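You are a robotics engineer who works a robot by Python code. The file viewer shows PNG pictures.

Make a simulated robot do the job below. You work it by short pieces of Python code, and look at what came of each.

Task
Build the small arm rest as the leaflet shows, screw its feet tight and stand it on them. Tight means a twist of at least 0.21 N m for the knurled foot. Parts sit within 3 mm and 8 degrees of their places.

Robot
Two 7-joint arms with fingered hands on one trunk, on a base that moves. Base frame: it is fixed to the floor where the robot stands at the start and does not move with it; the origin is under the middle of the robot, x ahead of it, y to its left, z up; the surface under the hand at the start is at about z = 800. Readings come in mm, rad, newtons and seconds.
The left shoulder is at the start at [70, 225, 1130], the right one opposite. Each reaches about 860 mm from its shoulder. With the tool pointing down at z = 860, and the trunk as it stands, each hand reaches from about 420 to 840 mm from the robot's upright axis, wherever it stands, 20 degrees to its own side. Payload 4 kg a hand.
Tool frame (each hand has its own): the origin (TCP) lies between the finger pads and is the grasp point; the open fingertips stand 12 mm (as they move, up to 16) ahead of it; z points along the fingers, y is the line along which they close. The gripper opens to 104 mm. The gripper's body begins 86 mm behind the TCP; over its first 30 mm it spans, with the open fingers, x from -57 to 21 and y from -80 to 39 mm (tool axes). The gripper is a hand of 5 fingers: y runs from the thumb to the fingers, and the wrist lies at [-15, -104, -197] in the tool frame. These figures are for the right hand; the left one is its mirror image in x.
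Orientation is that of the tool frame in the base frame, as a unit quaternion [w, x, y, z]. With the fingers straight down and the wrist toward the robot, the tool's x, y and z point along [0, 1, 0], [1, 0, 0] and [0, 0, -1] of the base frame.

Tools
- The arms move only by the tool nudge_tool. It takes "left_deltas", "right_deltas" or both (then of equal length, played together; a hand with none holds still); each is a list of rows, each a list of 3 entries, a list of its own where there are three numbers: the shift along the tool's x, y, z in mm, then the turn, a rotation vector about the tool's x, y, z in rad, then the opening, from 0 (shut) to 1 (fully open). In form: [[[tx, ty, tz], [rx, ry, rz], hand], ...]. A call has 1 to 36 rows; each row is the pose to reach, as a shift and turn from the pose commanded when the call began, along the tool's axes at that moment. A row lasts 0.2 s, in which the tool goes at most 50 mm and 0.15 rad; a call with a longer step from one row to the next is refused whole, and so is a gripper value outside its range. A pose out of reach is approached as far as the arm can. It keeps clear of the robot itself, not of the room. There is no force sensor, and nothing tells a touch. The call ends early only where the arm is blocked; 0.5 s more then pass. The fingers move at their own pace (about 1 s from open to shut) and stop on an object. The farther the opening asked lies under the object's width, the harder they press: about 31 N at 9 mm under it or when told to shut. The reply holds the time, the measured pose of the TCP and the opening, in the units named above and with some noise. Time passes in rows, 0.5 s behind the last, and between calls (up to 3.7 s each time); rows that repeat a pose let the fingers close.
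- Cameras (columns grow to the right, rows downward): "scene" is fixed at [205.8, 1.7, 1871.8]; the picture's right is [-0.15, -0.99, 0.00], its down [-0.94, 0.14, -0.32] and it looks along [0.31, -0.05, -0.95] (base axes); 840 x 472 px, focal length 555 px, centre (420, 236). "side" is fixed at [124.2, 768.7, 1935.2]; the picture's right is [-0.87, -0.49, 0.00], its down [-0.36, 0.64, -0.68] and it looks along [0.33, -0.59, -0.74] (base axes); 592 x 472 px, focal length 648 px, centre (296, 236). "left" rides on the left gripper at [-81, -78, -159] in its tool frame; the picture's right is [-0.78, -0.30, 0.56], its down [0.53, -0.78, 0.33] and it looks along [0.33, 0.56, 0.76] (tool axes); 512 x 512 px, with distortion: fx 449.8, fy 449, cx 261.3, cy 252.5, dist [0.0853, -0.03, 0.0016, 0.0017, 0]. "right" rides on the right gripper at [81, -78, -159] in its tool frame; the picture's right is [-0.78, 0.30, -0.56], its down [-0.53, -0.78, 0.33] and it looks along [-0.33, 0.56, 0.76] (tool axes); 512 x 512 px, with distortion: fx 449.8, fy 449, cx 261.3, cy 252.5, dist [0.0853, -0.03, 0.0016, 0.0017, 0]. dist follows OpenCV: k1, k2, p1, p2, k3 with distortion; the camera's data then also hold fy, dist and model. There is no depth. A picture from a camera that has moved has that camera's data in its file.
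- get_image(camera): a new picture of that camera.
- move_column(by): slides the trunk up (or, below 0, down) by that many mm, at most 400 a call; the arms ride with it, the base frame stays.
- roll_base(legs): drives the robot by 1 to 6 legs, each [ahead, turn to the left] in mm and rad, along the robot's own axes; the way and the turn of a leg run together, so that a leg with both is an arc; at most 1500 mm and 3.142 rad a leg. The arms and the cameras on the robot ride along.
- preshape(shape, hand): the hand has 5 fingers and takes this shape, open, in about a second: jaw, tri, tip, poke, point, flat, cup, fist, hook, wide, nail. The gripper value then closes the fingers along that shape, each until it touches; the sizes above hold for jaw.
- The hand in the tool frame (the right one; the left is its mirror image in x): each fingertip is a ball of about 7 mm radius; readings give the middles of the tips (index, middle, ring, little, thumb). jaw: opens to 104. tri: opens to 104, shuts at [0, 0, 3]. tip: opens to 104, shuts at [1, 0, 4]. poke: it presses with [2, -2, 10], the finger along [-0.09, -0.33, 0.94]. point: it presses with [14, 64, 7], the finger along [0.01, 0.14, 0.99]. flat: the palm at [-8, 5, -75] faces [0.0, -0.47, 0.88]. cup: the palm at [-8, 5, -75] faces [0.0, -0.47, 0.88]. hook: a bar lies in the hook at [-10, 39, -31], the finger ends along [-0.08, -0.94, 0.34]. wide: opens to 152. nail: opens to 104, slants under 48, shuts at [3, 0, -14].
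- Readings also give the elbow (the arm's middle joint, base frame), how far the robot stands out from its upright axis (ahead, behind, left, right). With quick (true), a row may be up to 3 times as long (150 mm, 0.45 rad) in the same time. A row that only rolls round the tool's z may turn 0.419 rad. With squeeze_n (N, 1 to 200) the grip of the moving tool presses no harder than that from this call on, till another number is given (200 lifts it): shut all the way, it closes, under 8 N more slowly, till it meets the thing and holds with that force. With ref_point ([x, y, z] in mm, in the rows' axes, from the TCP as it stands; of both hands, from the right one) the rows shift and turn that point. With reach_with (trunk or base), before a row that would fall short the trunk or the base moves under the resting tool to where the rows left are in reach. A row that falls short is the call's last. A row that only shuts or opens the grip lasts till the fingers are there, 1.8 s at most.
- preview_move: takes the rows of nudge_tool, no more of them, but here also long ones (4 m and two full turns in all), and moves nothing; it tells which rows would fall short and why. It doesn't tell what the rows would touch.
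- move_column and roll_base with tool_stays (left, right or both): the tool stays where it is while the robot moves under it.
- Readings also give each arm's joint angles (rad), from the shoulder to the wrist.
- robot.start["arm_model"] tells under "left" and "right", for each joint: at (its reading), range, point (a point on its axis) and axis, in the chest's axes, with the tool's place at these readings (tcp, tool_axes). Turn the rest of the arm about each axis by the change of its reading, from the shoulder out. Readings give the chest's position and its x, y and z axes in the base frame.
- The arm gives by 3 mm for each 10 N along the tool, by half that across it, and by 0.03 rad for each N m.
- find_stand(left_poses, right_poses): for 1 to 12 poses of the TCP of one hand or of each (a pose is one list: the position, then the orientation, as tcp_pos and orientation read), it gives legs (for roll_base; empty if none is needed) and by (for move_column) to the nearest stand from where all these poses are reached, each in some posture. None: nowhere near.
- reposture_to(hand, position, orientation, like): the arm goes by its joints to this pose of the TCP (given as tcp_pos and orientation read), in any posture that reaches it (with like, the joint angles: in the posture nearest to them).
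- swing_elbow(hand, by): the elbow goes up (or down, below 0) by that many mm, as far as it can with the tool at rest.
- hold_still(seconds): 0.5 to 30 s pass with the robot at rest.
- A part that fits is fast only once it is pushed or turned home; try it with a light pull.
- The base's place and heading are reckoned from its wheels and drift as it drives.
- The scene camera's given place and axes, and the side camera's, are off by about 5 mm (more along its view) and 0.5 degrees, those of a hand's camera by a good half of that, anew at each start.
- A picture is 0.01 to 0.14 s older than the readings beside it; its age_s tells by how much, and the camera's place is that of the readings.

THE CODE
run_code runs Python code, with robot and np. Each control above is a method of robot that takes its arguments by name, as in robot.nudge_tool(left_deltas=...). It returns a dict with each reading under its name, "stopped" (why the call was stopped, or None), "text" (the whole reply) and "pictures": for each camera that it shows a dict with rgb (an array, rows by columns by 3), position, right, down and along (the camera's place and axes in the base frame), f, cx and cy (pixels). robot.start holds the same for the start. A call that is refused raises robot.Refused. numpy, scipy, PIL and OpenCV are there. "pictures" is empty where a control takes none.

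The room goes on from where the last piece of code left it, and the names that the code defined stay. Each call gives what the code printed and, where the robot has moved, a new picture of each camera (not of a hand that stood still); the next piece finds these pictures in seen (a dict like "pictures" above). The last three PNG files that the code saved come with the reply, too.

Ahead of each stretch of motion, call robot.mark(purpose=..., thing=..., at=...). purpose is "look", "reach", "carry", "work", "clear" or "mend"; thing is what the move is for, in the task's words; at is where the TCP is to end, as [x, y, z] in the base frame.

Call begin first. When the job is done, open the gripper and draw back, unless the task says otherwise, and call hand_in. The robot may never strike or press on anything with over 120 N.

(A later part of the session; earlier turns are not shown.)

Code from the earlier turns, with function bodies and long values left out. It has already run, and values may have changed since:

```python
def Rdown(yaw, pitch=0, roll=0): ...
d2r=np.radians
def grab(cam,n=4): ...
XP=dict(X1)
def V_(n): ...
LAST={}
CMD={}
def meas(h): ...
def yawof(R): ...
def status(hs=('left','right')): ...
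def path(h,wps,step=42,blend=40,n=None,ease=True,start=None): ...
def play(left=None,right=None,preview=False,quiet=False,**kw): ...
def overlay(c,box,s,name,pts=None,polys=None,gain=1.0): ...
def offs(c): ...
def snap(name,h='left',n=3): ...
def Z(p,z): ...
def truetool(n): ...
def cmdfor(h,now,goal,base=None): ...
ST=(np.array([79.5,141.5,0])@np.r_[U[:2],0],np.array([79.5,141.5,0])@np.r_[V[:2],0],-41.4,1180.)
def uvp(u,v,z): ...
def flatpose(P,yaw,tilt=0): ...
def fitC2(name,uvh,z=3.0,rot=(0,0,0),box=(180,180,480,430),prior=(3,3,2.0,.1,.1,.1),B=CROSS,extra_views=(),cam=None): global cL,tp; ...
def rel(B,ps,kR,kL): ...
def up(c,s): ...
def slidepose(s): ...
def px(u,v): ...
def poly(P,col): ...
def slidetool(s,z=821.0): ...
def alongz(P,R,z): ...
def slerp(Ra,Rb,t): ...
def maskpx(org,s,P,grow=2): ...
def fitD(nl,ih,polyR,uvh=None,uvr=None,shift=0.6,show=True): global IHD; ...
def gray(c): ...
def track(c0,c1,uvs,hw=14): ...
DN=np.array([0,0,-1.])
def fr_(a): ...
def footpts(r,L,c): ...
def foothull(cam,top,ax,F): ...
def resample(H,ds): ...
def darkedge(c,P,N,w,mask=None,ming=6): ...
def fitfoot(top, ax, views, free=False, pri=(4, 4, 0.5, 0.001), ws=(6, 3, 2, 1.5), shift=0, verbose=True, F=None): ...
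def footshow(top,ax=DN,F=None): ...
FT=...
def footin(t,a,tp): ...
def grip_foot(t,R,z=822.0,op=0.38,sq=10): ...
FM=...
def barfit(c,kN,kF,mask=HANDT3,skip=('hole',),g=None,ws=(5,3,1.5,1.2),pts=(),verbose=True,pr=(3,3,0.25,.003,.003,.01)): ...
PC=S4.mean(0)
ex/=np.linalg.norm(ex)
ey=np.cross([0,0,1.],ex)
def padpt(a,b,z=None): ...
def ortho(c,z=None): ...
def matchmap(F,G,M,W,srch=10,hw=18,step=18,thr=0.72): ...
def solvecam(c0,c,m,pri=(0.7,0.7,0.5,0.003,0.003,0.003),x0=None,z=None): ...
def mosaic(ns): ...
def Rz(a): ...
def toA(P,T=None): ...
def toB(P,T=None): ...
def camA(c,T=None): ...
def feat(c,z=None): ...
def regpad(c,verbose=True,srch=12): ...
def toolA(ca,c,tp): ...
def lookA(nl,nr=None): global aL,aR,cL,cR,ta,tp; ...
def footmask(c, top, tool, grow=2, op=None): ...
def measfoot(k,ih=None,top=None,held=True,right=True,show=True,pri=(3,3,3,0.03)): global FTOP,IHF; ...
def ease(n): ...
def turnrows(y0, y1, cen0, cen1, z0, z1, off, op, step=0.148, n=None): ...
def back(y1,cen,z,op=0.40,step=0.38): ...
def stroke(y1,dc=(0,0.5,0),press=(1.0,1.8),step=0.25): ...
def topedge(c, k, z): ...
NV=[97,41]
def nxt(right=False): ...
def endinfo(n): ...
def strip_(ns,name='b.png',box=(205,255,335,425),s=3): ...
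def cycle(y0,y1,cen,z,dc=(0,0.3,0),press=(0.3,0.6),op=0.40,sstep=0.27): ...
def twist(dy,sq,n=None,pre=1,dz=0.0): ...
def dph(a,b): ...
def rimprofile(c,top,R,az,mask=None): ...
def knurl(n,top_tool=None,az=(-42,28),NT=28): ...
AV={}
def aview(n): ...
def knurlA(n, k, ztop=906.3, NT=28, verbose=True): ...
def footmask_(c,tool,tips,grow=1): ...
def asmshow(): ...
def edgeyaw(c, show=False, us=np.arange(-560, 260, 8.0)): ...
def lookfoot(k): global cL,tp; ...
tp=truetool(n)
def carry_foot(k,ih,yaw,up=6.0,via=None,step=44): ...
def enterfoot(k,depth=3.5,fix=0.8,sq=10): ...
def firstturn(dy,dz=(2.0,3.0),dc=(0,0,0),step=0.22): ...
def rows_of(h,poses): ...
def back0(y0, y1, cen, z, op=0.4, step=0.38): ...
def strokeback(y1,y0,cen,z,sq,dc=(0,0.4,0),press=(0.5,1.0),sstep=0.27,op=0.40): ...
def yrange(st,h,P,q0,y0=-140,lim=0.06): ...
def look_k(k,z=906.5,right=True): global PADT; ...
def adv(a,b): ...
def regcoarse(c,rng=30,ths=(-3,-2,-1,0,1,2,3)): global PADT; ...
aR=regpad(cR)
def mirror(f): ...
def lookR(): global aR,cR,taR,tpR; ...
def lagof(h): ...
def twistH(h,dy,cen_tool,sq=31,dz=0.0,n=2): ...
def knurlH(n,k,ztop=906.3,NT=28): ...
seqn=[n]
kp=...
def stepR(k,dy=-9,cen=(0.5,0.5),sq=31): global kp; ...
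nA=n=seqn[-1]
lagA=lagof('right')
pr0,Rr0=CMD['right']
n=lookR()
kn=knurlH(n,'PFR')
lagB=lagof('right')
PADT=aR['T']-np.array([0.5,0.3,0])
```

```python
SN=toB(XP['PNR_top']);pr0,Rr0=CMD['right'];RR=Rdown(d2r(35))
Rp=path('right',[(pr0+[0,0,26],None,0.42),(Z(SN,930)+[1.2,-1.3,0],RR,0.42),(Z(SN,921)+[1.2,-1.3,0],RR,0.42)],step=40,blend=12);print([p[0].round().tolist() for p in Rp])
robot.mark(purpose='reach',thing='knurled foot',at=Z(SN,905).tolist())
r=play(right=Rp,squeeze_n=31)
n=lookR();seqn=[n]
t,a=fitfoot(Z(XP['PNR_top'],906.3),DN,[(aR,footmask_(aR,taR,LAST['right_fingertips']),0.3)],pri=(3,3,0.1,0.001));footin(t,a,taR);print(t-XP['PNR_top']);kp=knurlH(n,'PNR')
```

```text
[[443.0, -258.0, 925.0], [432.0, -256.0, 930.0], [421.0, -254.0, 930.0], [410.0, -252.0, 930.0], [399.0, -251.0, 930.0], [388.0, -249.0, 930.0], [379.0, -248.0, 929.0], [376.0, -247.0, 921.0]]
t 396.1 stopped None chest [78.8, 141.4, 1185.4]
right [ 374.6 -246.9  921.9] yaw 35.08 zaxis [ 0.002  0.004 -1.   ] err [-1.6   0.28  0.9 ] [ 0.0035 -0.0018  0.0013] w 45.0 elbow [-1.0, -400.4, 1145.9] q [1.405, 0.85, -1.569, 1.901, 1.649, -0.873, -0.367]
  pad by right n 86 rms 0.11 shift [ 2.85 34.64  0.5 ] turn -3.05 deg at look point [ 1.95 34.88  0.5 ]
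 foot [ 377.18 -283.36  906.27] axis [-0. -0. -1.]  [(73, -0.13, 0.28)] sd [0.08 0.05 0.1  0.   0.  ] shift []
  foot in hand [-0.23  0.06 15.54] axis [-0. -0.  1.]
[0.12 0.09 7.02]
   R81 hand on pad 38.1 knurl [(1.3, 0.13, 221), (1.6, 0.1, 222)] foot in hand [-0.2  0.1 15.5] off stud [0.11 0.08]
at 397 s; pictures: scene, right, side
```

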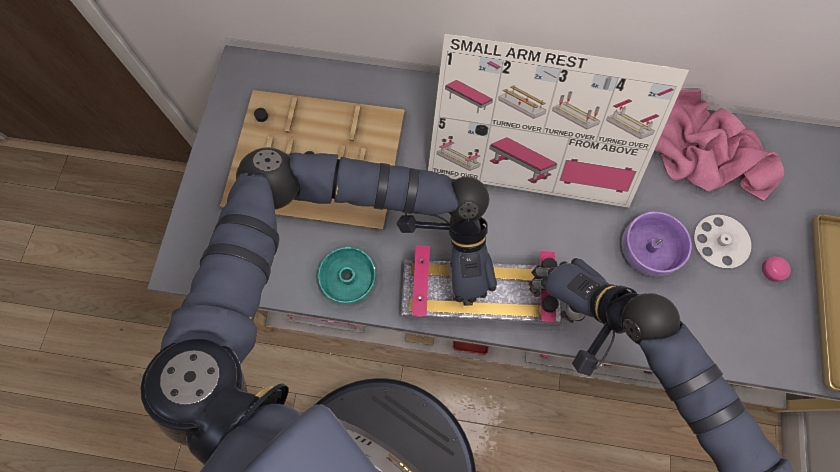

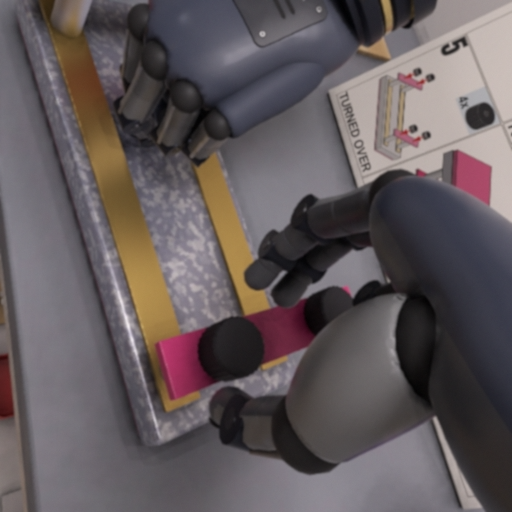

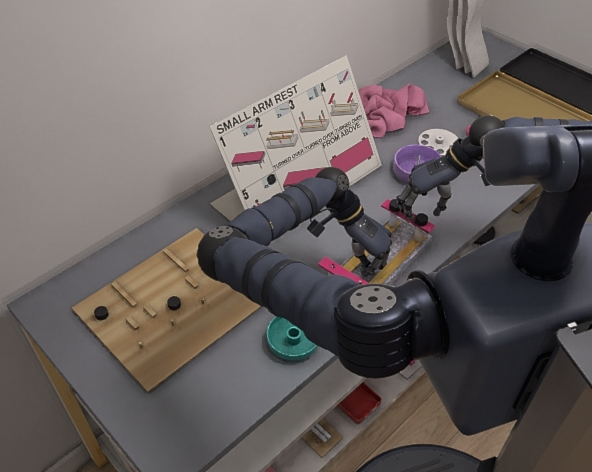

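```python
ih=taR[1].T@(t-taR[0]);pr0,Rr0=CMD['right'];d=Rr0@(ih-[0.8,0.0,-1.8]);print(d)
robot.mark(purpose='work',thing='knurled foot',at=Z(SN,905).tolist())
Rp=[(pr0+d*[1,1,f],Rr0,0.42) for f in(0.6,1.0)]+[(pr0+d,Rr0,0.0)]*2
c0=pr0+d+Rr0@[0.6,0.3,0]
for f in ease(5):
    Q=Rz(d2r(-28*f));Rp.append((c0+Q@(pr0+d-c0),Q@Rr0,0.0))
r=play(right=Rp,squeeze_n=31,quiet=True);n=lookR();seqn.append(n);kn=knurlH(n,'PNR');adv(kp,kn);kp=kn;print('   lag',np.round(lagof('right'),2),np.array(LAST['right_fingertips'])[[0,1,4]].tolist())
for i in range(2):
    if lagof('right')[0]>0.8 or np.linalg.norm((aR['T']-PADT)[:2])>6 or LAST['right_fingertips'][4][0]>2.5: break
    dk=stepR('PNR',cen=(0.3,0.5))
    if not(dk<-2.5): break
strip_(seqn[-4:],box=(180,255,310,425))
```

```text
[  0.64  -0.8  -17.34]
  pad by right n 81 rms 0.14 shift [ 3.57 34.28  1.26] turn -3.20 deg at look point [ 0.99 34.69  1.26]
   R82 hand on pad 10.4 knurl [(11.3, 0.12, 88), (11.6, 0.09, 160)] foot in hand [ 2.5 -0.5 -2.9] off stud [ 0.18 -0.07]
  hand -27.7  foot -2.8 (mod 12.9)
   lag [0.21 0.22] [[9.7, 13.8, 2.9], [-5.6, 14.6, 3.1], [-3.2, -17.6, 1.8]]
  pad by right n 81 rms 0.11 shift [ 3.67 34.47  1.37] turn -3.14 deg at look point [ 0.83 34.92  1.37]
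   R83 hand on pad 1.4 knurl [(8.6, 0.17, 62), (9.1, 0.12, 125)] foot in hand [ 1.9 -0.1 -2.7] off stud [ 0.03 -0.01]
  hand -9.0  foot -2.5 (mod 12.9)
   lag [0.25 0.22] err [-1.6 -0.1  1.2] tips [[8.6, 14.7, 3.2], [-9.8, 12.9, 3.2], [-0.3, -18.4, 1.9]] left [-1.9 -1.8  6.1] t 403.3
  pad by right n 80 rms 0.09 shift [ 3.54 34.85  0.97] turn -3.20 deg at look point [ 0.21 35.39  0.97]
   R84 hand on pad -7.6 knurl [(12.8, 0.14, 54), (0.4, 0.11, 107)] foot in hand [ 1.8 -0.1 -2.9] off stud [0.15 0.1 ]
  hand -9.0  foot -8.6 (mod 12.9)
   lag [0.17 0.13] err [-2.   0.4  0.7] tips [[8.6, 14.7, 3.2], [-9.8, 12.9, 3.2], [-1.8, -17.5, 1.5]] left [-1.9 -1.8  6.1] t 406.4
at 407 s; pictures: scene, right, side, b.png
```

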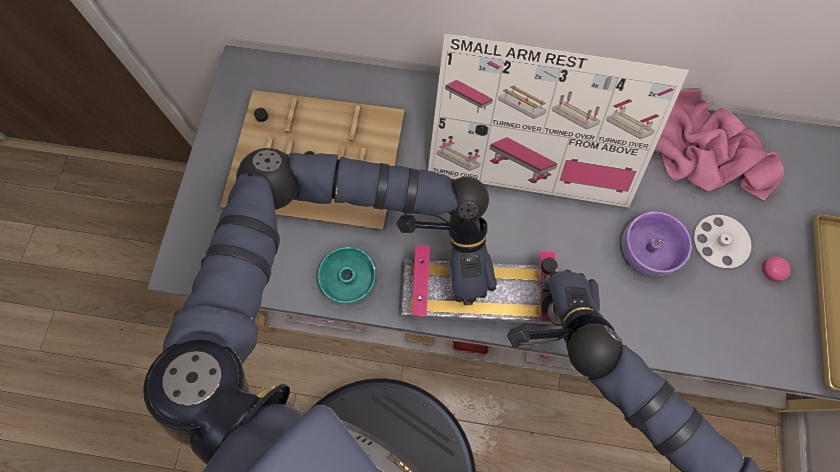

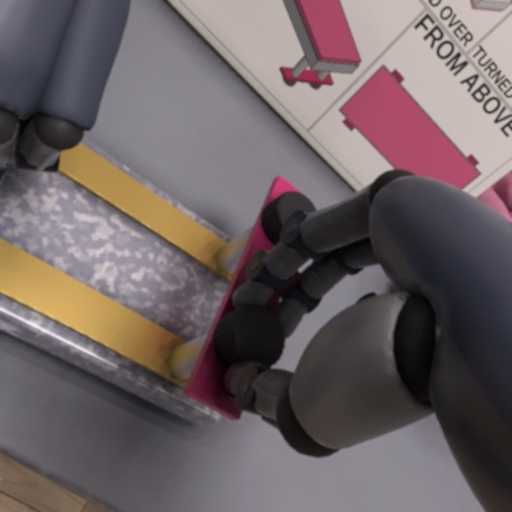

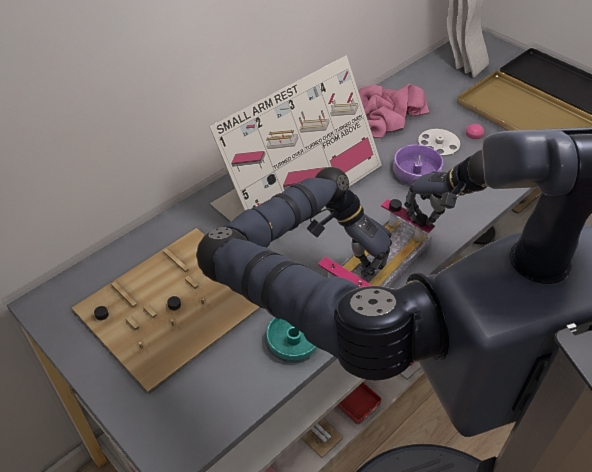

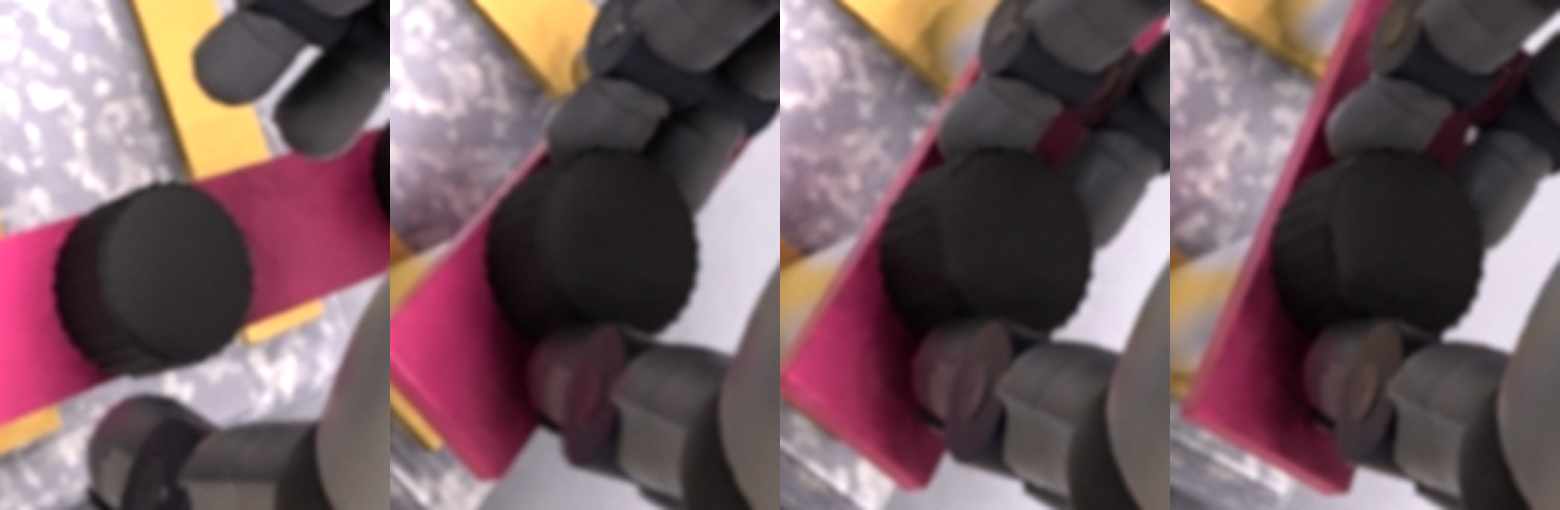

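```python
for i,dy in enumerate((-12,-9,-9)):
    dk=stepR('PNR',dy=dy,cen=(1.2,0.0))
    if lagof('right')[0]>0.8 or np.linalg.norm((aR['T']-PADT)[:2])>6 or LAST['right_fingertips'][4][0]>2.5: break
strip_(seqn[-4:],box=(180,255,310,425))
```

```text
pad by right n 77 rms 0.10 shift [ 4.18 34.95  1.01] turn -3.17 deg at look point [ 0.36 35.52  1.01]
   R85 hand on pad -19.3 knurl [(0.9, 0.13, 58), (0.6, 0.09, 101)] foot in hand [ 1.9 -0.2 -2.9] off stud [0.02 0.01]
  hand -11.6  foot 0.3 (mod 12.9)
   lag [0.57 0.51] err [-1.5  0.4  0.8] tips [[8.0, 14.6, 2.3], [-9.8, 12.9, 3.2], [-1.0, -17.9, 1.4]] left [-1.9 -1.8  6.1] t 409.7
  pad by right n 70 rms 0.12 shift [ 4.8  35.33  1.14] turn -3.16 deg at look point [ 0.63 35.98  1.14]
   R86 hand on pad -28.5 knurl [(0.3, 0.14, 92), (12.4, 0.04, 104)] foot in hand [ 1.6 -0.  -2.8] off stud [-0.03 -0.02]
  hand -9.2  foot -0.8 (mod 12.9)
   lag [0.33 0.25] err [-1.  1.  1.] tips [[9.0, 14.8, 2.8], [-7.3, 15.5, 3.1], [-4.8, -17.2, 2.1]] left [-1.8 -1.8  6.1] t 412.6
  pad by right n 65 rms 0.12 shift [ 4.63 34.67  0.93] turn -3.13 deg at look point [ 0.31 35.34  0.93]
   R87 hand on pad -37.3 knurl [(nan, 0, 0), (10.2, 0.12, 112)] foot in hand [ 2.6  0.2 -2.7] off stud [0.01 0.06]
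  hand -8.8  foot -2.5 (mod 12.9)
   lag [0.58 0.54] err [-1.9 -0.1  0.9] tips [[6.2, 15.8, 3.0], [-10.0, 13.8, 4.3], [0.8, -17.2, 1.5]] left [-1.8 -1.8  6.1] t 415.5
at 416 s; pictures: scene, right, side, b.png
```

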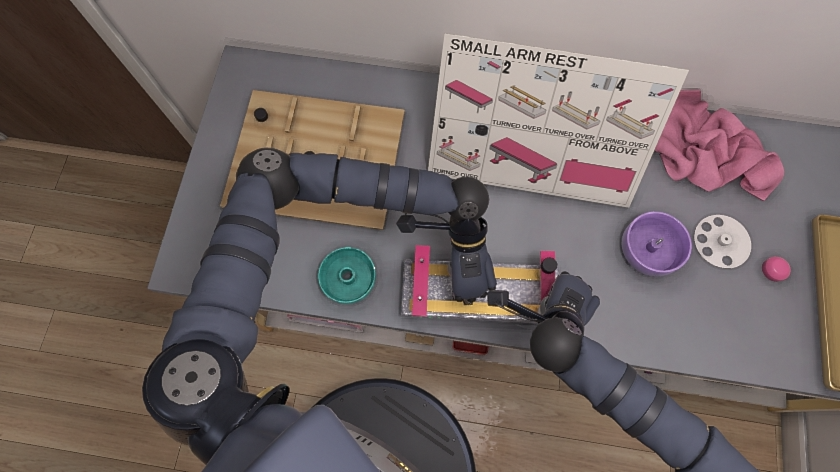

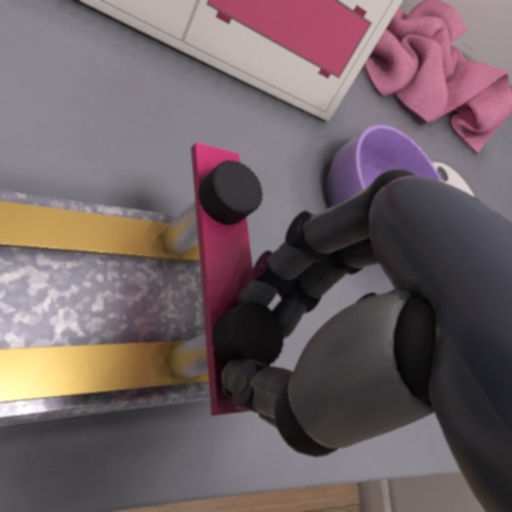

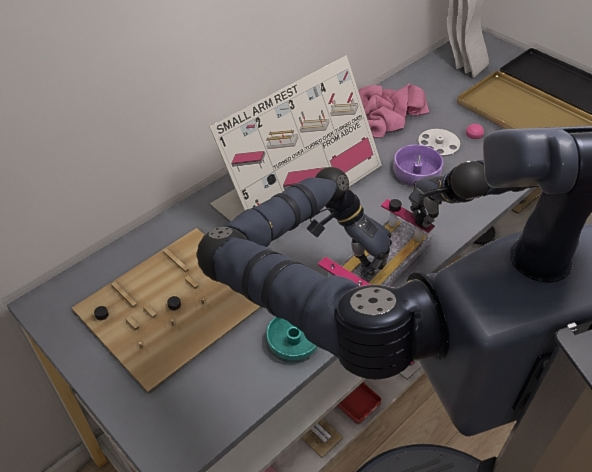

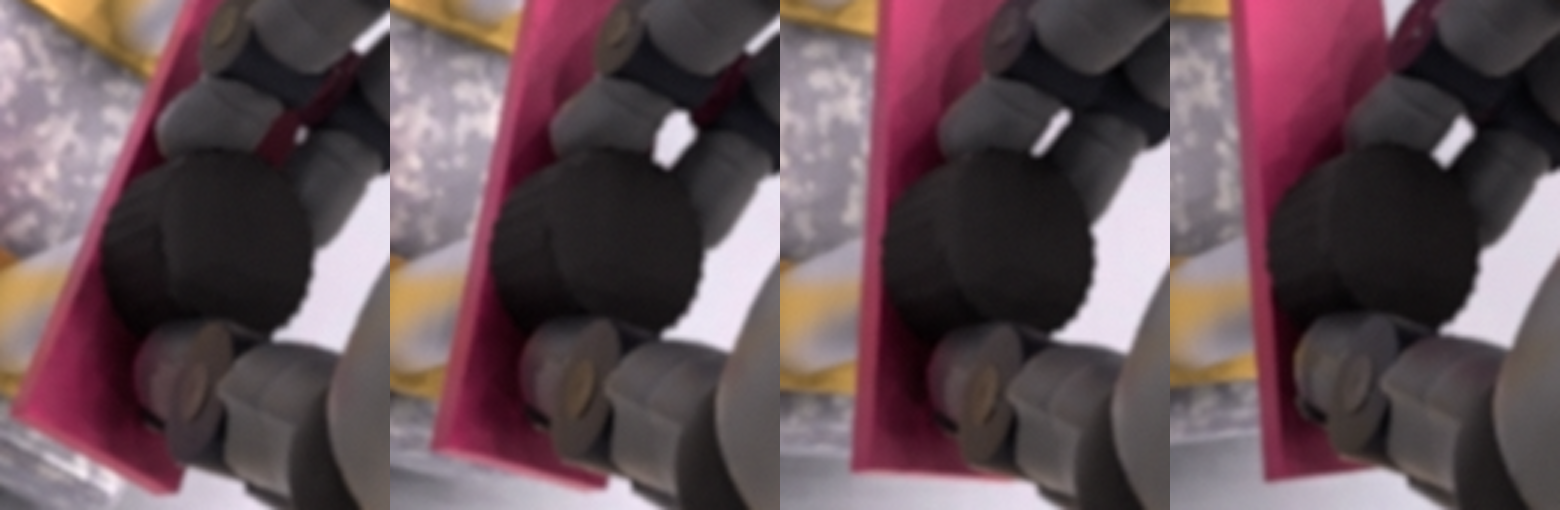

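```python
status()
```

```text
t 415.5 stopped None chest [78.8, 141.2, 1181.6]
left [433.  -99.2 840.1] yaw -179.84 zaxis [ 0.003 -0.003 -1.   ] err [-1.83 -1.79  6.1 ] [-0.0028 -0.0028  0.0028] w 0.0 elbow [592.4, 186.5, 1094.7] q [1.267, 0.525, -1.587, 1.583, 1.953, -1.297, -1.482]
right [ 374.2 -248.   905.7] yaw -40.46 zaxis [ 0.003 -0.003 -1.   ] err [-1.67 -0.48  2.04] [-0.0028 -0.0035  0.0095] w 16.4 elbow [44.5, -389.5, 1109.5] q [1.293, 0.693, -1.55, 2.173, 0.661, -1.497, 1.489]
at 416 s; pictures: none, as the robot has not moved
```

```python
robot.mark(purpose='work',thing='knurled foot',at=CMD['right'][0].round().tolist())
stepR('PNR',-7)
```

```text
pad by right n 67 rms 0.11 shift [ 4.93 34.8   0.49] turn -3.03 deg at look point [ 0.6  35.48  0.49]
   R88 hand on pad -44.1 knurl [(7.3, 0.15, 57), (9.2, 0.15, 120)] foot in hand [ 1.9  0.3 -2.9] off stud [0.16 0.08]
  hand -6.8  foot -1.3 (mod 12.9)
   lag [0.88 0.82] err [-1.1  0.6  0.2] tips [[6.2, 15.8, 3.0], [-10.0, 13.8, 4.3], [-1.8, -16.8, 2.6]] left [-1.7 -1.8  6.1] t 416.9
at 417 s; pictures: scene, right, side
```

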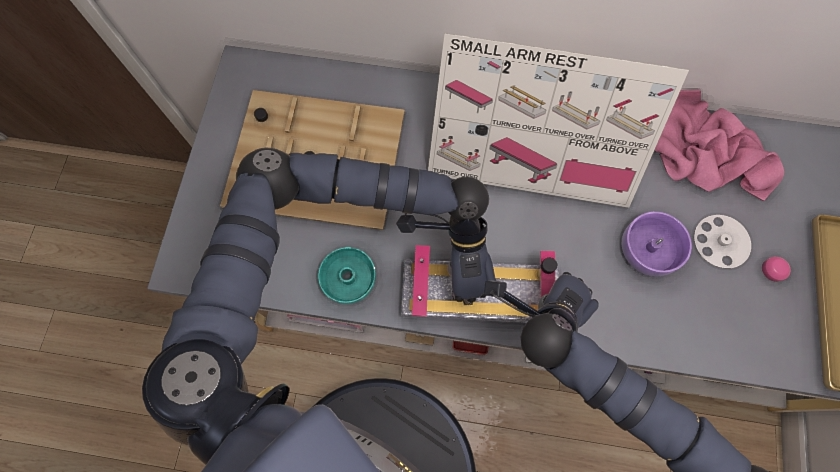

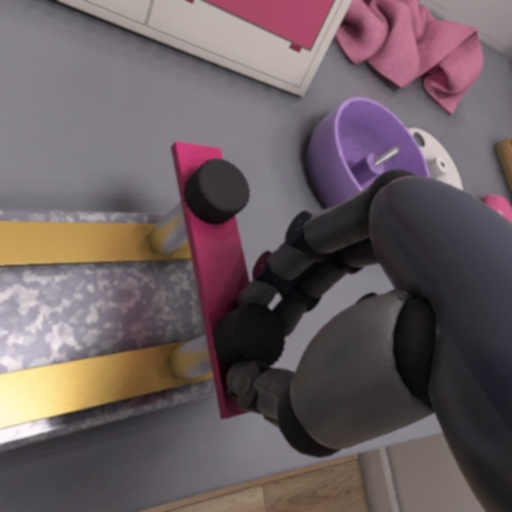

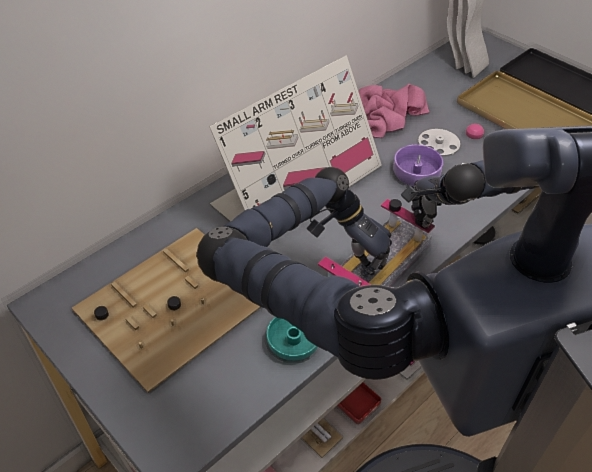

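```python
robot.mark(purpose='clear',thing='knurled foot',at=CMD['right'][0].round().tolist())
p,R=CMD['right']
play(right=[(p,R,0.42)],quiet=True)
n=lookR();print(knurlH(n,'PNR'));print('lag',lagof('right'),np.round(tpR[0]-CMD['right'][0],1));status()
```

```text
pad by right n 68 rms 0.11 shift [ 4.59 34.14  0.58] turn -3.15 deg at look point [ 0.11 34.84  0.58]
   R89 hand on pad -44.8 knurl [(8.4, 0.13, 260), (9.5, 0.05, 122)] foot in hand [ 0.5 -0.1 -1.7] off stud [0.02 0.07]
(np.float64(8.593428577064454), np.float64(-44.832860303064706))
lag (np.float64(0.012742031761177941), np.float64(-0.056634427938149656)) [-0.5  0.7  1.6]
t 419.2 stopped None chest [79.0, 141.8, 1181.6]
left [433.  -99.2 840.1] yaw -179.84 zaxis [ 0.    -0.006 -1.   ] err [-1.83 -1.79  6.1 ] [-0.0057 -0.      0.0028] w 0.0 elbow [592.4, 186.5, 1094.7] q [1.267, 0.525, -1.587, 1.583, 1.953, -1.297, -1.482]
right [ 375.3 -247.4  906. ] yaw -48.06 zaxis [ 0.003 -0.003 -1.   ] err [-0.57  0.03  2.34] [-0.003  -0.0033 -0.001 ] w 41.8 elbow [62.0, -385.5, 1102.6] q [1.281, 0.641, -1.536, 2.157, 0.653, -1.613, 1.606]
at 420 s; pictures: scene, right, side
```

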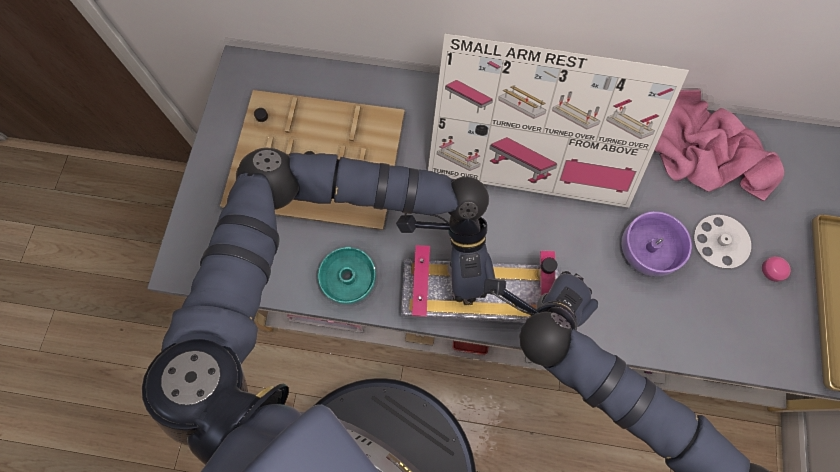

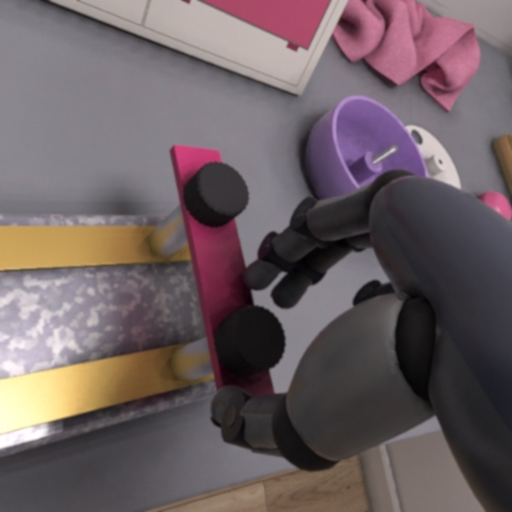

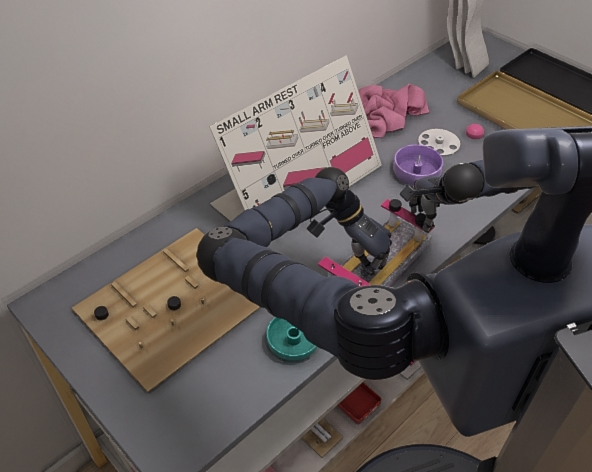

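```python
PADT=aR['T'].copy();print(PADT[:2],np.degrees(PADT[2]),ST)
print({k:toB(XP[k+'_top']).round(1) for k in('PFL','PNL','PFR','PNR')},FT)
print('pad yaw',np.degrees(np.arctan2(*(Rz(PADT[2])@-ey)[[1,0]])), 'ex',ex,'ey',ey,'PC',PC)
qL=np.array(LAST['left_joint_angles'] if 'left_joint_angles' in LAST else LAST[[k for k in LAST if k.startswith('left') and 'joint' in k][0]])
print([k for k in LAST])
print(np.array(LAST['right_fingertips']),np.array(LAST['left_fingertips']))
for k in('F2','F1'):
    print(k,yrange(ST,'left',Z(FT[k],825),qL,y0=-100))
```

```text
[ 4.59 34.14] -3.1544491494613904 (np.float64(158.5675), np.float64(34.5425), -41.4, 1180.0)
{'PFL': array([487.4, -33.4, 899.2]), 'PNL': array([418.5, -20.3, 899.2]), 'PFR': array([ 444.6, -259.4,  899.3]), 'PNR': array([ 375.7, -246.4,  899.2])} {'F1': array([878.6, 262.5, 822.7]), 'F2': array([761.4, 166.2, 822.7]), 'F3': array([715.7,  89.2, 822.7]), 'F4': array([806.3,  44.3, 822.7])}
pad yaw -10.729927219554721 ex [0.13 0.99 0.  ] ey [-0.99  0.13  0.  ] PC [ 426.96 -174.03  899.23]
['stopped', 'text', 'time_s', 'left_tcp_pos', 'left_orientation', 'left_grip_width', 'left_shape', 'left_fingertips', 'left_joint angles', 'left_elbow', 'right_tcp_pos', 'right_orientation', 'right_grip_width', 'right_shape', 'right_fingertips', 'right_joint angles', 'right_elbow', 'trunk travel left (down, up)', 'robot x, y, heading', 'stands out', 'chest position', 'chest axes', "left joints allow a turn about the tool's z of", "right joints allow a turn about the tool's z of"]
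[[  8.   28.1   4.8]
 [ -9.4  29.1   3.7]
 [-24.7  -7.4 -56.2]
 [-36.8  -7.7 -63.4]
 [  0.9 -29.9   2.2]] [[ -6.2  -4.5   0.7]
 [ 10.3  -9.5  -3. ]
 [ 26.1  -4.3 -65.2]
 [ 36.4  -6.1 -70.6]
 [  0.5  10.6  -2.8]]
F2 [(110, 6, 0.66), (-200, 6, 0.65)]
F1 [(-100, 2, 9.0), (-100, 2, 9.0)]
at 420 s; pictures: none, as the robot has not moved
```

```python
p0,R0=CMD['left'];Rf=Rdown(d2r(-17));H=Z(FT['F2'],848)
psL=path('left',[(Z(p0,950),Rdown(d2r(-170)),0.0),(np.array([640,60,945.]),Rdown(d2r(-80)),0.2),(H+[-8,-8,45],Rdown(d2r(-24)),0.38),(H,Rf,0.38)],step=47,blend=30)
p0,R0=CMD['right'];PR=toB(padpt(-42,0,834));Rr=Rdown(d2r(10));print(PR)
psR=path('right',[(Z(p0,945),Rdown(d2r(-44)),0.42),(Z(PR,945)+[-6,-8,0],Rdown(d2r(3)),0.0),(Z(PR,900),Rr,0.0),(Z(PR,852),Rr,0.0)],step=30,blend=18)
psR+= [(Z(PR,z),Rr,0.0) for z in(846,841,837,834)]
print(len(psL),len(psR))
for i in range(max(len(psL),len(psR))):
    a=psL[min(i,len(psL)-1)];b=psR[min(i,len(psR)-1)];print(i,a[0].round(),round(yawof(a[1])),round(a[2],2),'|',b[0].round(),round(yawof(b[1])),round(b[2],2))
play(left=psL,right=psR,preview=True)
```

```text
[ 423.73 -181.16  834.  ]
23 19
0 [435. -97. 859.] -178 0.0 | [ 376. -247.  920.] -46 0.42
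1 [435. -97. 905.] -174 0.0 | [ 378. -244.  940.] -42 0.4
2 [441. -92. 943.] -168 0.01 | [ 382. -239.  944.] -37 0.36
3 [458. -80. 949.] -160 0.02 | [ 386. -233.  945.] -32 0.31
4 [476. -66. 949.] -152 0.04 | [ 391. -227.  945.] -27 0.27
5 [494. -52. 949.] -144 0.06 | [ 395. -220.  945.] -22 0.22
6 [512. -38. 948.] -136 0.07 | [ 400. -214.  945.] -17 0.18
7 [530. -25. 948.] -128 0.09 | [ 404. -208.  945.] -12 0.14
8 [548. -11. 947.] -120 0.11 | [ 409. -202.  945.] -7 0.09
9 [566.   3. 947.] -113 0.13 | [ 413. -196.  943.] -2 0.05
10 [584.  17. 946.] -105 0.15 | [ 418. -190.  937.] 3 0.01
11 [602.  31. 946.] -97 0.16 | [ 422. -184.  916.] 8 0.0
12 [620.  44. 945.] -89 0.18 | [ 424. -181.  887.] 10 0.0
13 [637.  58. 943.] -81 0.2 | [ 424. -181.  864.] 10 0.0
14 [654.  72. 938.] -73 0.22 | [ 424. -181.  852.] 10 0.0
15 [670.  86. 931.] -65 0.25 | [ 424. -181.  846.] 10 0.0
16 [686. 100. 924.] -57 0.27 | [ 424. -181.  841.] 10 0.0
17 [702. 113. 917.] -50 0.3 | [ 424. -181.  837.] 10 0.0
18 [718. 127. 909.] -42 0.32 | [ 424. -181.  834.] 10 0.0
19 [734. 141. 902.] -34 0.35 | [ 424. -181.  834.] 10 0.0
20 [749. 154. 890.] -26 0.37 | [ 424. -181.  834.] 10 0.0
21 [758. 163. 866.] -20 0.38 | [ 424. -181.  834.] 10 0.0
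22 [761. 166. 848.] -17 0.38 | [ 424. -181.  834.] 10 0.0
23 rows: every row is in reach
left fingertips at the last pose, as now bent (base frame): [[755.0, 161.0, 848.0], [756.0, 177.0, 851.0], [765.0, 191.0, 913.0], [767.0, 202.0, 918.0], [771.0, 162.0, 851.0]]
right fingertips at the last pose, as now bent (base frame): [[451.0, -168.0, 830.0], [453.0, -185.0, 831.0], [421.0, -207.0, 890.0], [422.0, -218.0, 897.0], [394.0, -186.0, 832.0]]
at 422 s; pictures: scene, side
```

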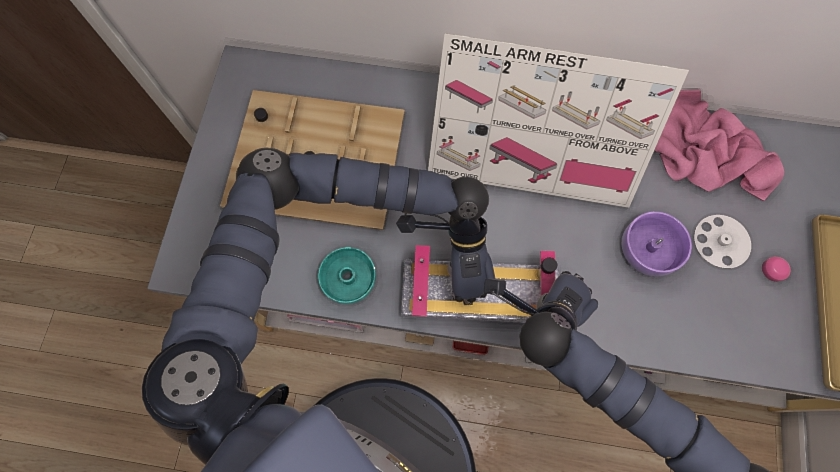

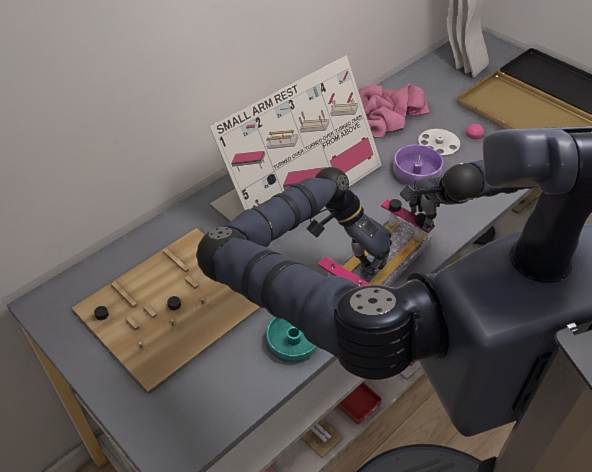

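```python
p0,R0=CMD['right']
psR=path('right',[(Z(p0,945),Rdown(d2r(-44)),0.42),(Z(PR,945)+[-6,-8,0],Rdown(d2r(3)),0.0),(Z(PR,900),Rr,0.0),(Z(PR,852),Rr,0.0)],n=19,blend=18)
psR+= [(Z(PR,z),Rr,0.0) for z in(846,841,837,834)]
robot.mark(purpose='reach',thing='knurled foot',at=H.round().tolist())
play(left=psL,right=psR)
t,a=lookfoot('F2');print(t,a)
```

```text
t 427.3 stopped None chest [79.4, 140.4, 1180.5]
left [762.3 165.5 847.7] yaw -17.25 zaxis [-0.003  0.    -1.   ] err [ 0.9 -0.7 -0.3] [ 0.0004  0.0028 -0.0043] w 13.9 elbow [541.4, 470.8, 1159.9] q [1.194, 1.443, -1.592, 1.869, 0.757, -0.876, 1.216]
right [ 426.1 -181.4  841.9] yaw 10.23 zaxis [ 0.012 -0.002 -1.   ] err [ 2.37 -0.24  7.9 ] [-0.0018 -0.0115  0.004 ] w 0.0 elbow [64.0, -380.0, 1081.2] q [1.215, 0.618, -1.609, 1.936, 0.859, -0.874, 0.592]
campose [761.44 164.97 847.51] yaw -17.30 minus cmd [ 0.04 -1.23 -0.49] [ 0.001   0.0032 -0.0052]
 foot [761.71 164.46 822.47] axis [ 0. -0. -1.]  [(47, -0.13, 0.24)] sd [0.14 0.08 0.29 0.   0.  ] shift []
  foot in hand [-0.41  0.5  25.03] axis [-0.  0.  1.]
[761.71 164.46 822.47] [ 0. -0. -1.]
at 428 s; pictures: scene, right, left, side, a.png
```

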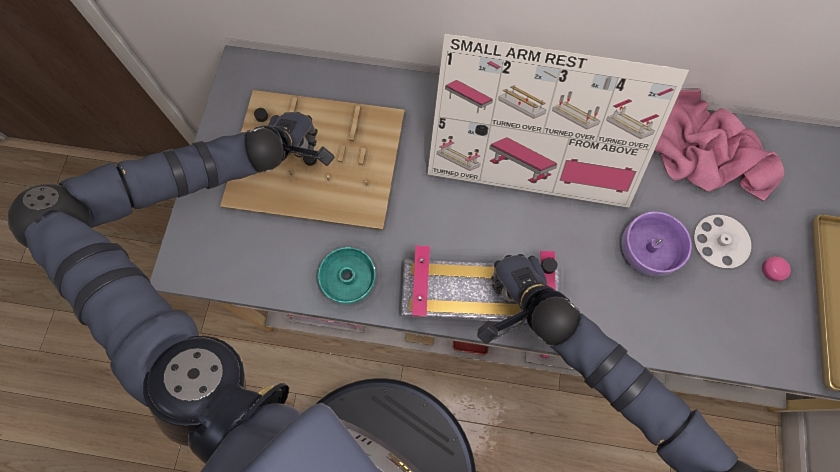

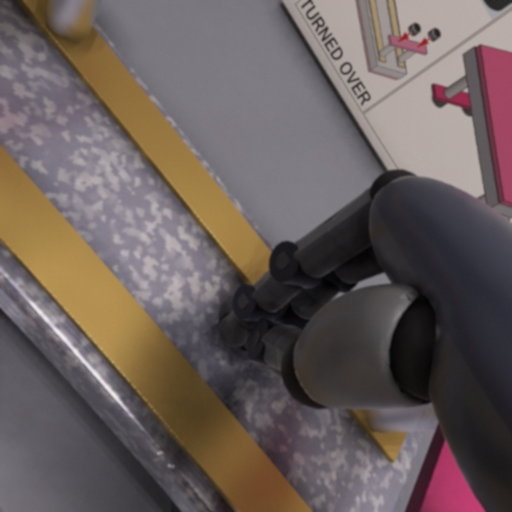

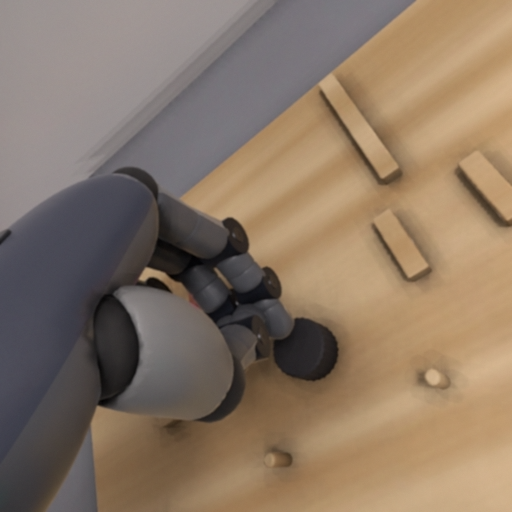

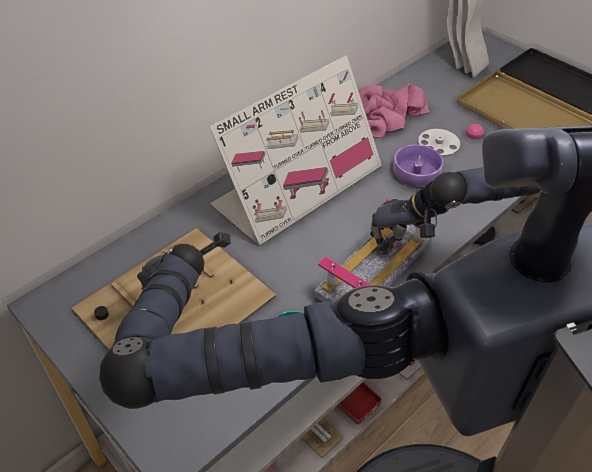

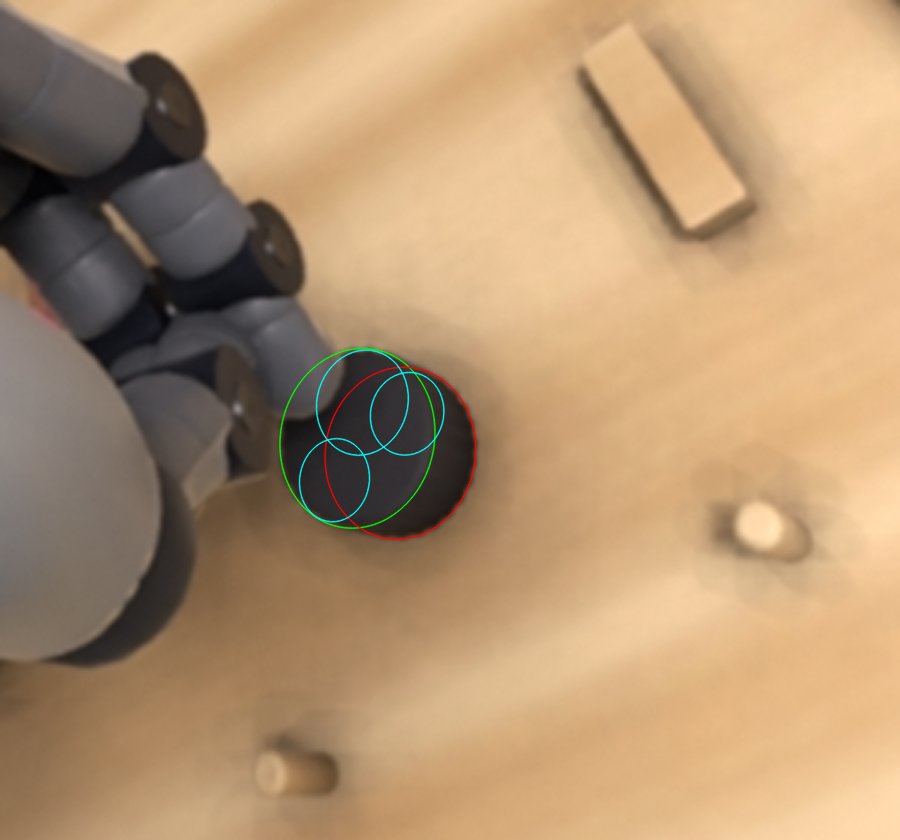

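```python
print(np.array(LAST['left_fingertips']),LAST['left_grip_width'],LAST['left_shape'])
print(np.array(LAST['right_fingertips']),LAST['right_grip_width'])
print(LAST['text'])
c=grab('left');overlay(c,(100,150,400,450),3,'a.png',gain=1.4)
```

```text
[[ -6.7   1.4  -2.3]
 [  9.2  -2.2  -7.8]
 [ 25.1  -8.1 -55.1]
 [ 36.6  -8.8 -62.9]
 [ -0.2   6.9  -6. ]] 13.9 tri
[[ 10.4  -1.8   2.9]
 [ -9.6  -0.4   2.8]
 [-25.3  -6.  -64.3]
 [-36.5  -6.3 -69.2]
 [  1.3   1.3   0.7]] 0.0
time_s: 427.3
left_tcp_pos: [762.3, 165.5, 847.7]
left_orientation: [-0.001, 0.805, 0.593, -0.001]
left_grip_width: 13.9
left_shape: tri
left_fingertips: [[-6.7, 1.4, -2.3], [9.2, -2.2, -7.8], [25.1, -8.1, -55.1], [36.6, -8.8, -62.9], [-0.2, 6.9, -6.0]]
left_joint angles: [1.194, 1.443, -1.592, 1.869, 0.757, -0.876, 1.216]
left_elbow: [541.4, 470.8, 1159.9]
right_tcp_pos: [426.1, -181.4, 841.9]
right_orientation: [0.005, 0.641, 0.767, 0.003]
right_grip_width: 0.0
right_shape: tri
right_fingertips: [[10.4, -1.8, 2.9], [-9.6, -0.4, 2.8], [-25.3, -6.0, -64.3], [-36.5, -6.3, -69.2], [1.3, 1.3, 0.7]]
right_joint angles: [1.215, 0.618, -1.609, 1.936, 0.859, -0.874, 0.592]
right_elbow: [64.0, -380.0, 1081.2]
left joints allow a turn about the tool's z of: [0.524, -2.269]
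right joints allow a turn about the tool's z of: [2.443, -3.316]
trunk travel left (down, up): [-677.0, 263.0]
robot x, y, heading: [78.2, 141.5, -0.721]
stands out: [538.0, 270.0, 614.0, 463.0]
chest position: [79.4, 140.4, 1180.5]
chest axes: [[0.7499, -0.6616, 0.0004], [0.6616, 0.7499, -0.0001], [-0.0002, 0.0003, 1.0]]
at 430 s; pictures: a.png
```

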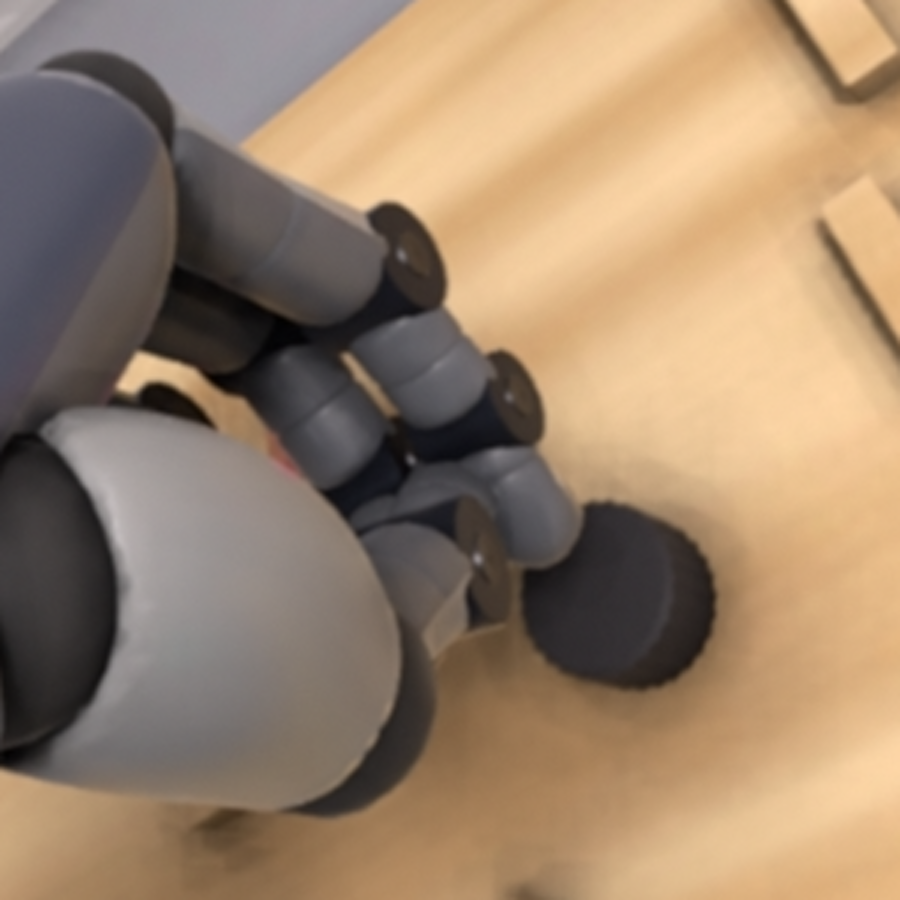

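```python
p0,R0=CMD['left']
robot.mark(purpose='mend',thing='knurled foot',at=p0.round().tolist())
r=play(left=[(p0,R0,0.9)],squeeze_n=200)
print(np.array(LAST['left_fingertips']),LAST['left_grip_width'])
print(np.array(LAST['right_fingertips']),LAST['right_grip_width'])
```

```text
t 432.7 stopped None chest [77.4, 142.8, 1182.1]
left [761.3 164.8 848.5] yaw -17.25 zaxis [-0.002 -0.001 -1.   ] err [-0.1 -1.4  0.5] [-0.0012  0.0016 -0.0043] w 92.6 elbow [537.6, 465.8, 1162.7] q [1.265, 1.438, -1.672, 1.864, 0.756, -0.869, 1.229]
[[ -8.9  53.    4. ]
 [  8.7  54.2   3.9]
 [ 25.1  -8.1 -55.1]
 [ 36.6  -8.8 -62.9]
 [  0.  -55.    3.5]] 92.6
[[  6.5  -0.2   3.3]
 [ -9.9  -1.1   2.2]
 [-24.7  -3.6 -63.9]
 [-36.5  -6.3 -69.2]
 [ -0.5   6.1  -0.4]] 0.0
at 433 s; pictures: scene, right, left, side
```

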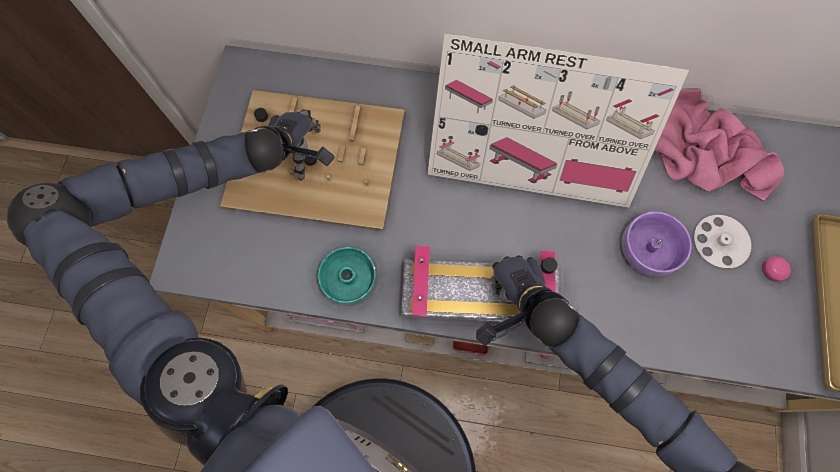

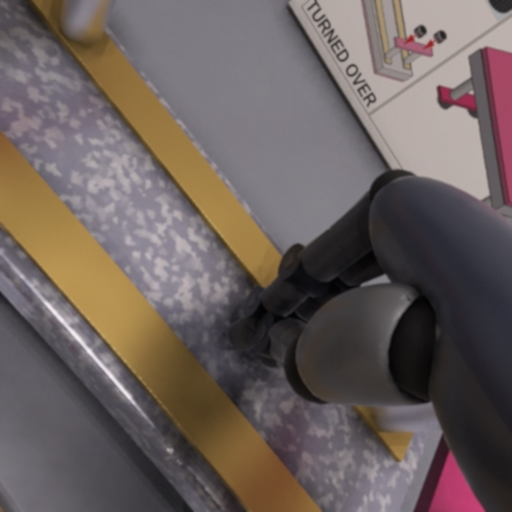

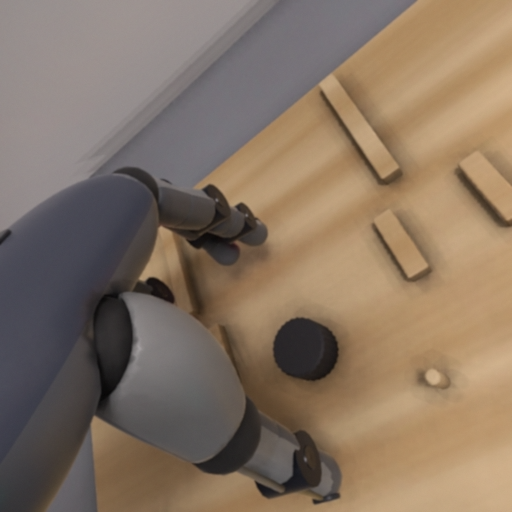

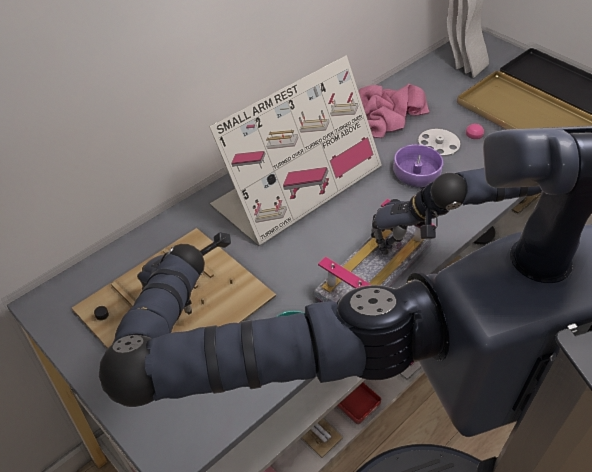

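```python
t,a=lookfoot('F2');print(t)
R=tp[1];goal=(Z(t-0.5*R[:,0]+0.5*R[:,1],821.7),R);pc,Rc=cmdfor('left',tp,goal);p0,R0=CMD['left'];print('shift',pc-p0)
ps=[(Z(pc,p0[2]+(pc[2]-p0[2])*f),R0,0.38) for f in(0.25,0.6,0.88,1.0)]+[(pc,R0,0.0)]
robot.mark(purpose='reach',thing='knurled foot',at=pc.round().tolist())
play(left=ps,squeeze_n=10)
print(np.array(LAST['left_fingertips']),LAST['left_grip_width'])
n='L%d'%NV[0];NV[0]+=1;c=snap(n);offs(c);cL=V_(n);tp=truetool(n)
t,a=fitfoot(t,DN,[(cL,FM,0.3)],pri=(3,3,0.3,0.03));IHF=footin(t,a,tp)
overlay(cL,(180,220,400,440),4,'a.png',polys=footshow(t,a),gain=1.5);
```

```text
campose [760.78 164.98 848.14] yaw -17.24 minus cmd [-0.62 -1.22  0.14] [ 0.0002  0.0021 -0.0042]
 foot [760.49 166.25 822.73] axis [ 0. -0. -1.]  [(59, 0.01, 0.18)] sd [0.14 0.08 0.26 0.   0.  ] shift []
  foot in hand [ 1.14 -0.6  25.41] axis [0. 0. 1.]
[760.49 166.25 822.73]
shift [  0.04   0.65 -26.44]
t 437.5 stopped None chest [79.5, 141.2, 1182.9]
left [761.2 166.  820.6] yaw -17.25 zaxis [-0.004  0.002 -1.   ] err [-0.24 -0.85 -0.96] [ 0.002   0.004  -0.0043] w 20.2 elbow [543.6, 463.3, 1153.0] q [1.211, 1.408, -1.689, 1.827, 0.693, -0.819, 1.29]
[[ -8.8  14.8   4.1]
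 [  9.4  14.9   4.4]
 [ 24.5  -6.9 -57.9]
 [ 35.8  -7.9 -64.9]
 [ -1.2 -20.4   3. ]] 20.2
campose [761.75 165.12 821.48] yaw -17.27 minus cmd [ 0.31 -1.73 -0.08] [ 0.0014  0.0038 -0.0046]
 foot [760.73 165.23 823.09] axis [ 0.02  0.02 -1.  ]  [(37, 0.13, 0.25)] sd [0.26 0.22 0.25 0.03 0.02] shift []
  foot in hand [-0.2  -1.02 -1.61] axis [0.03 0.02 1.  ]
at 437 s; pictures: scene, right, left, side, a.png
```

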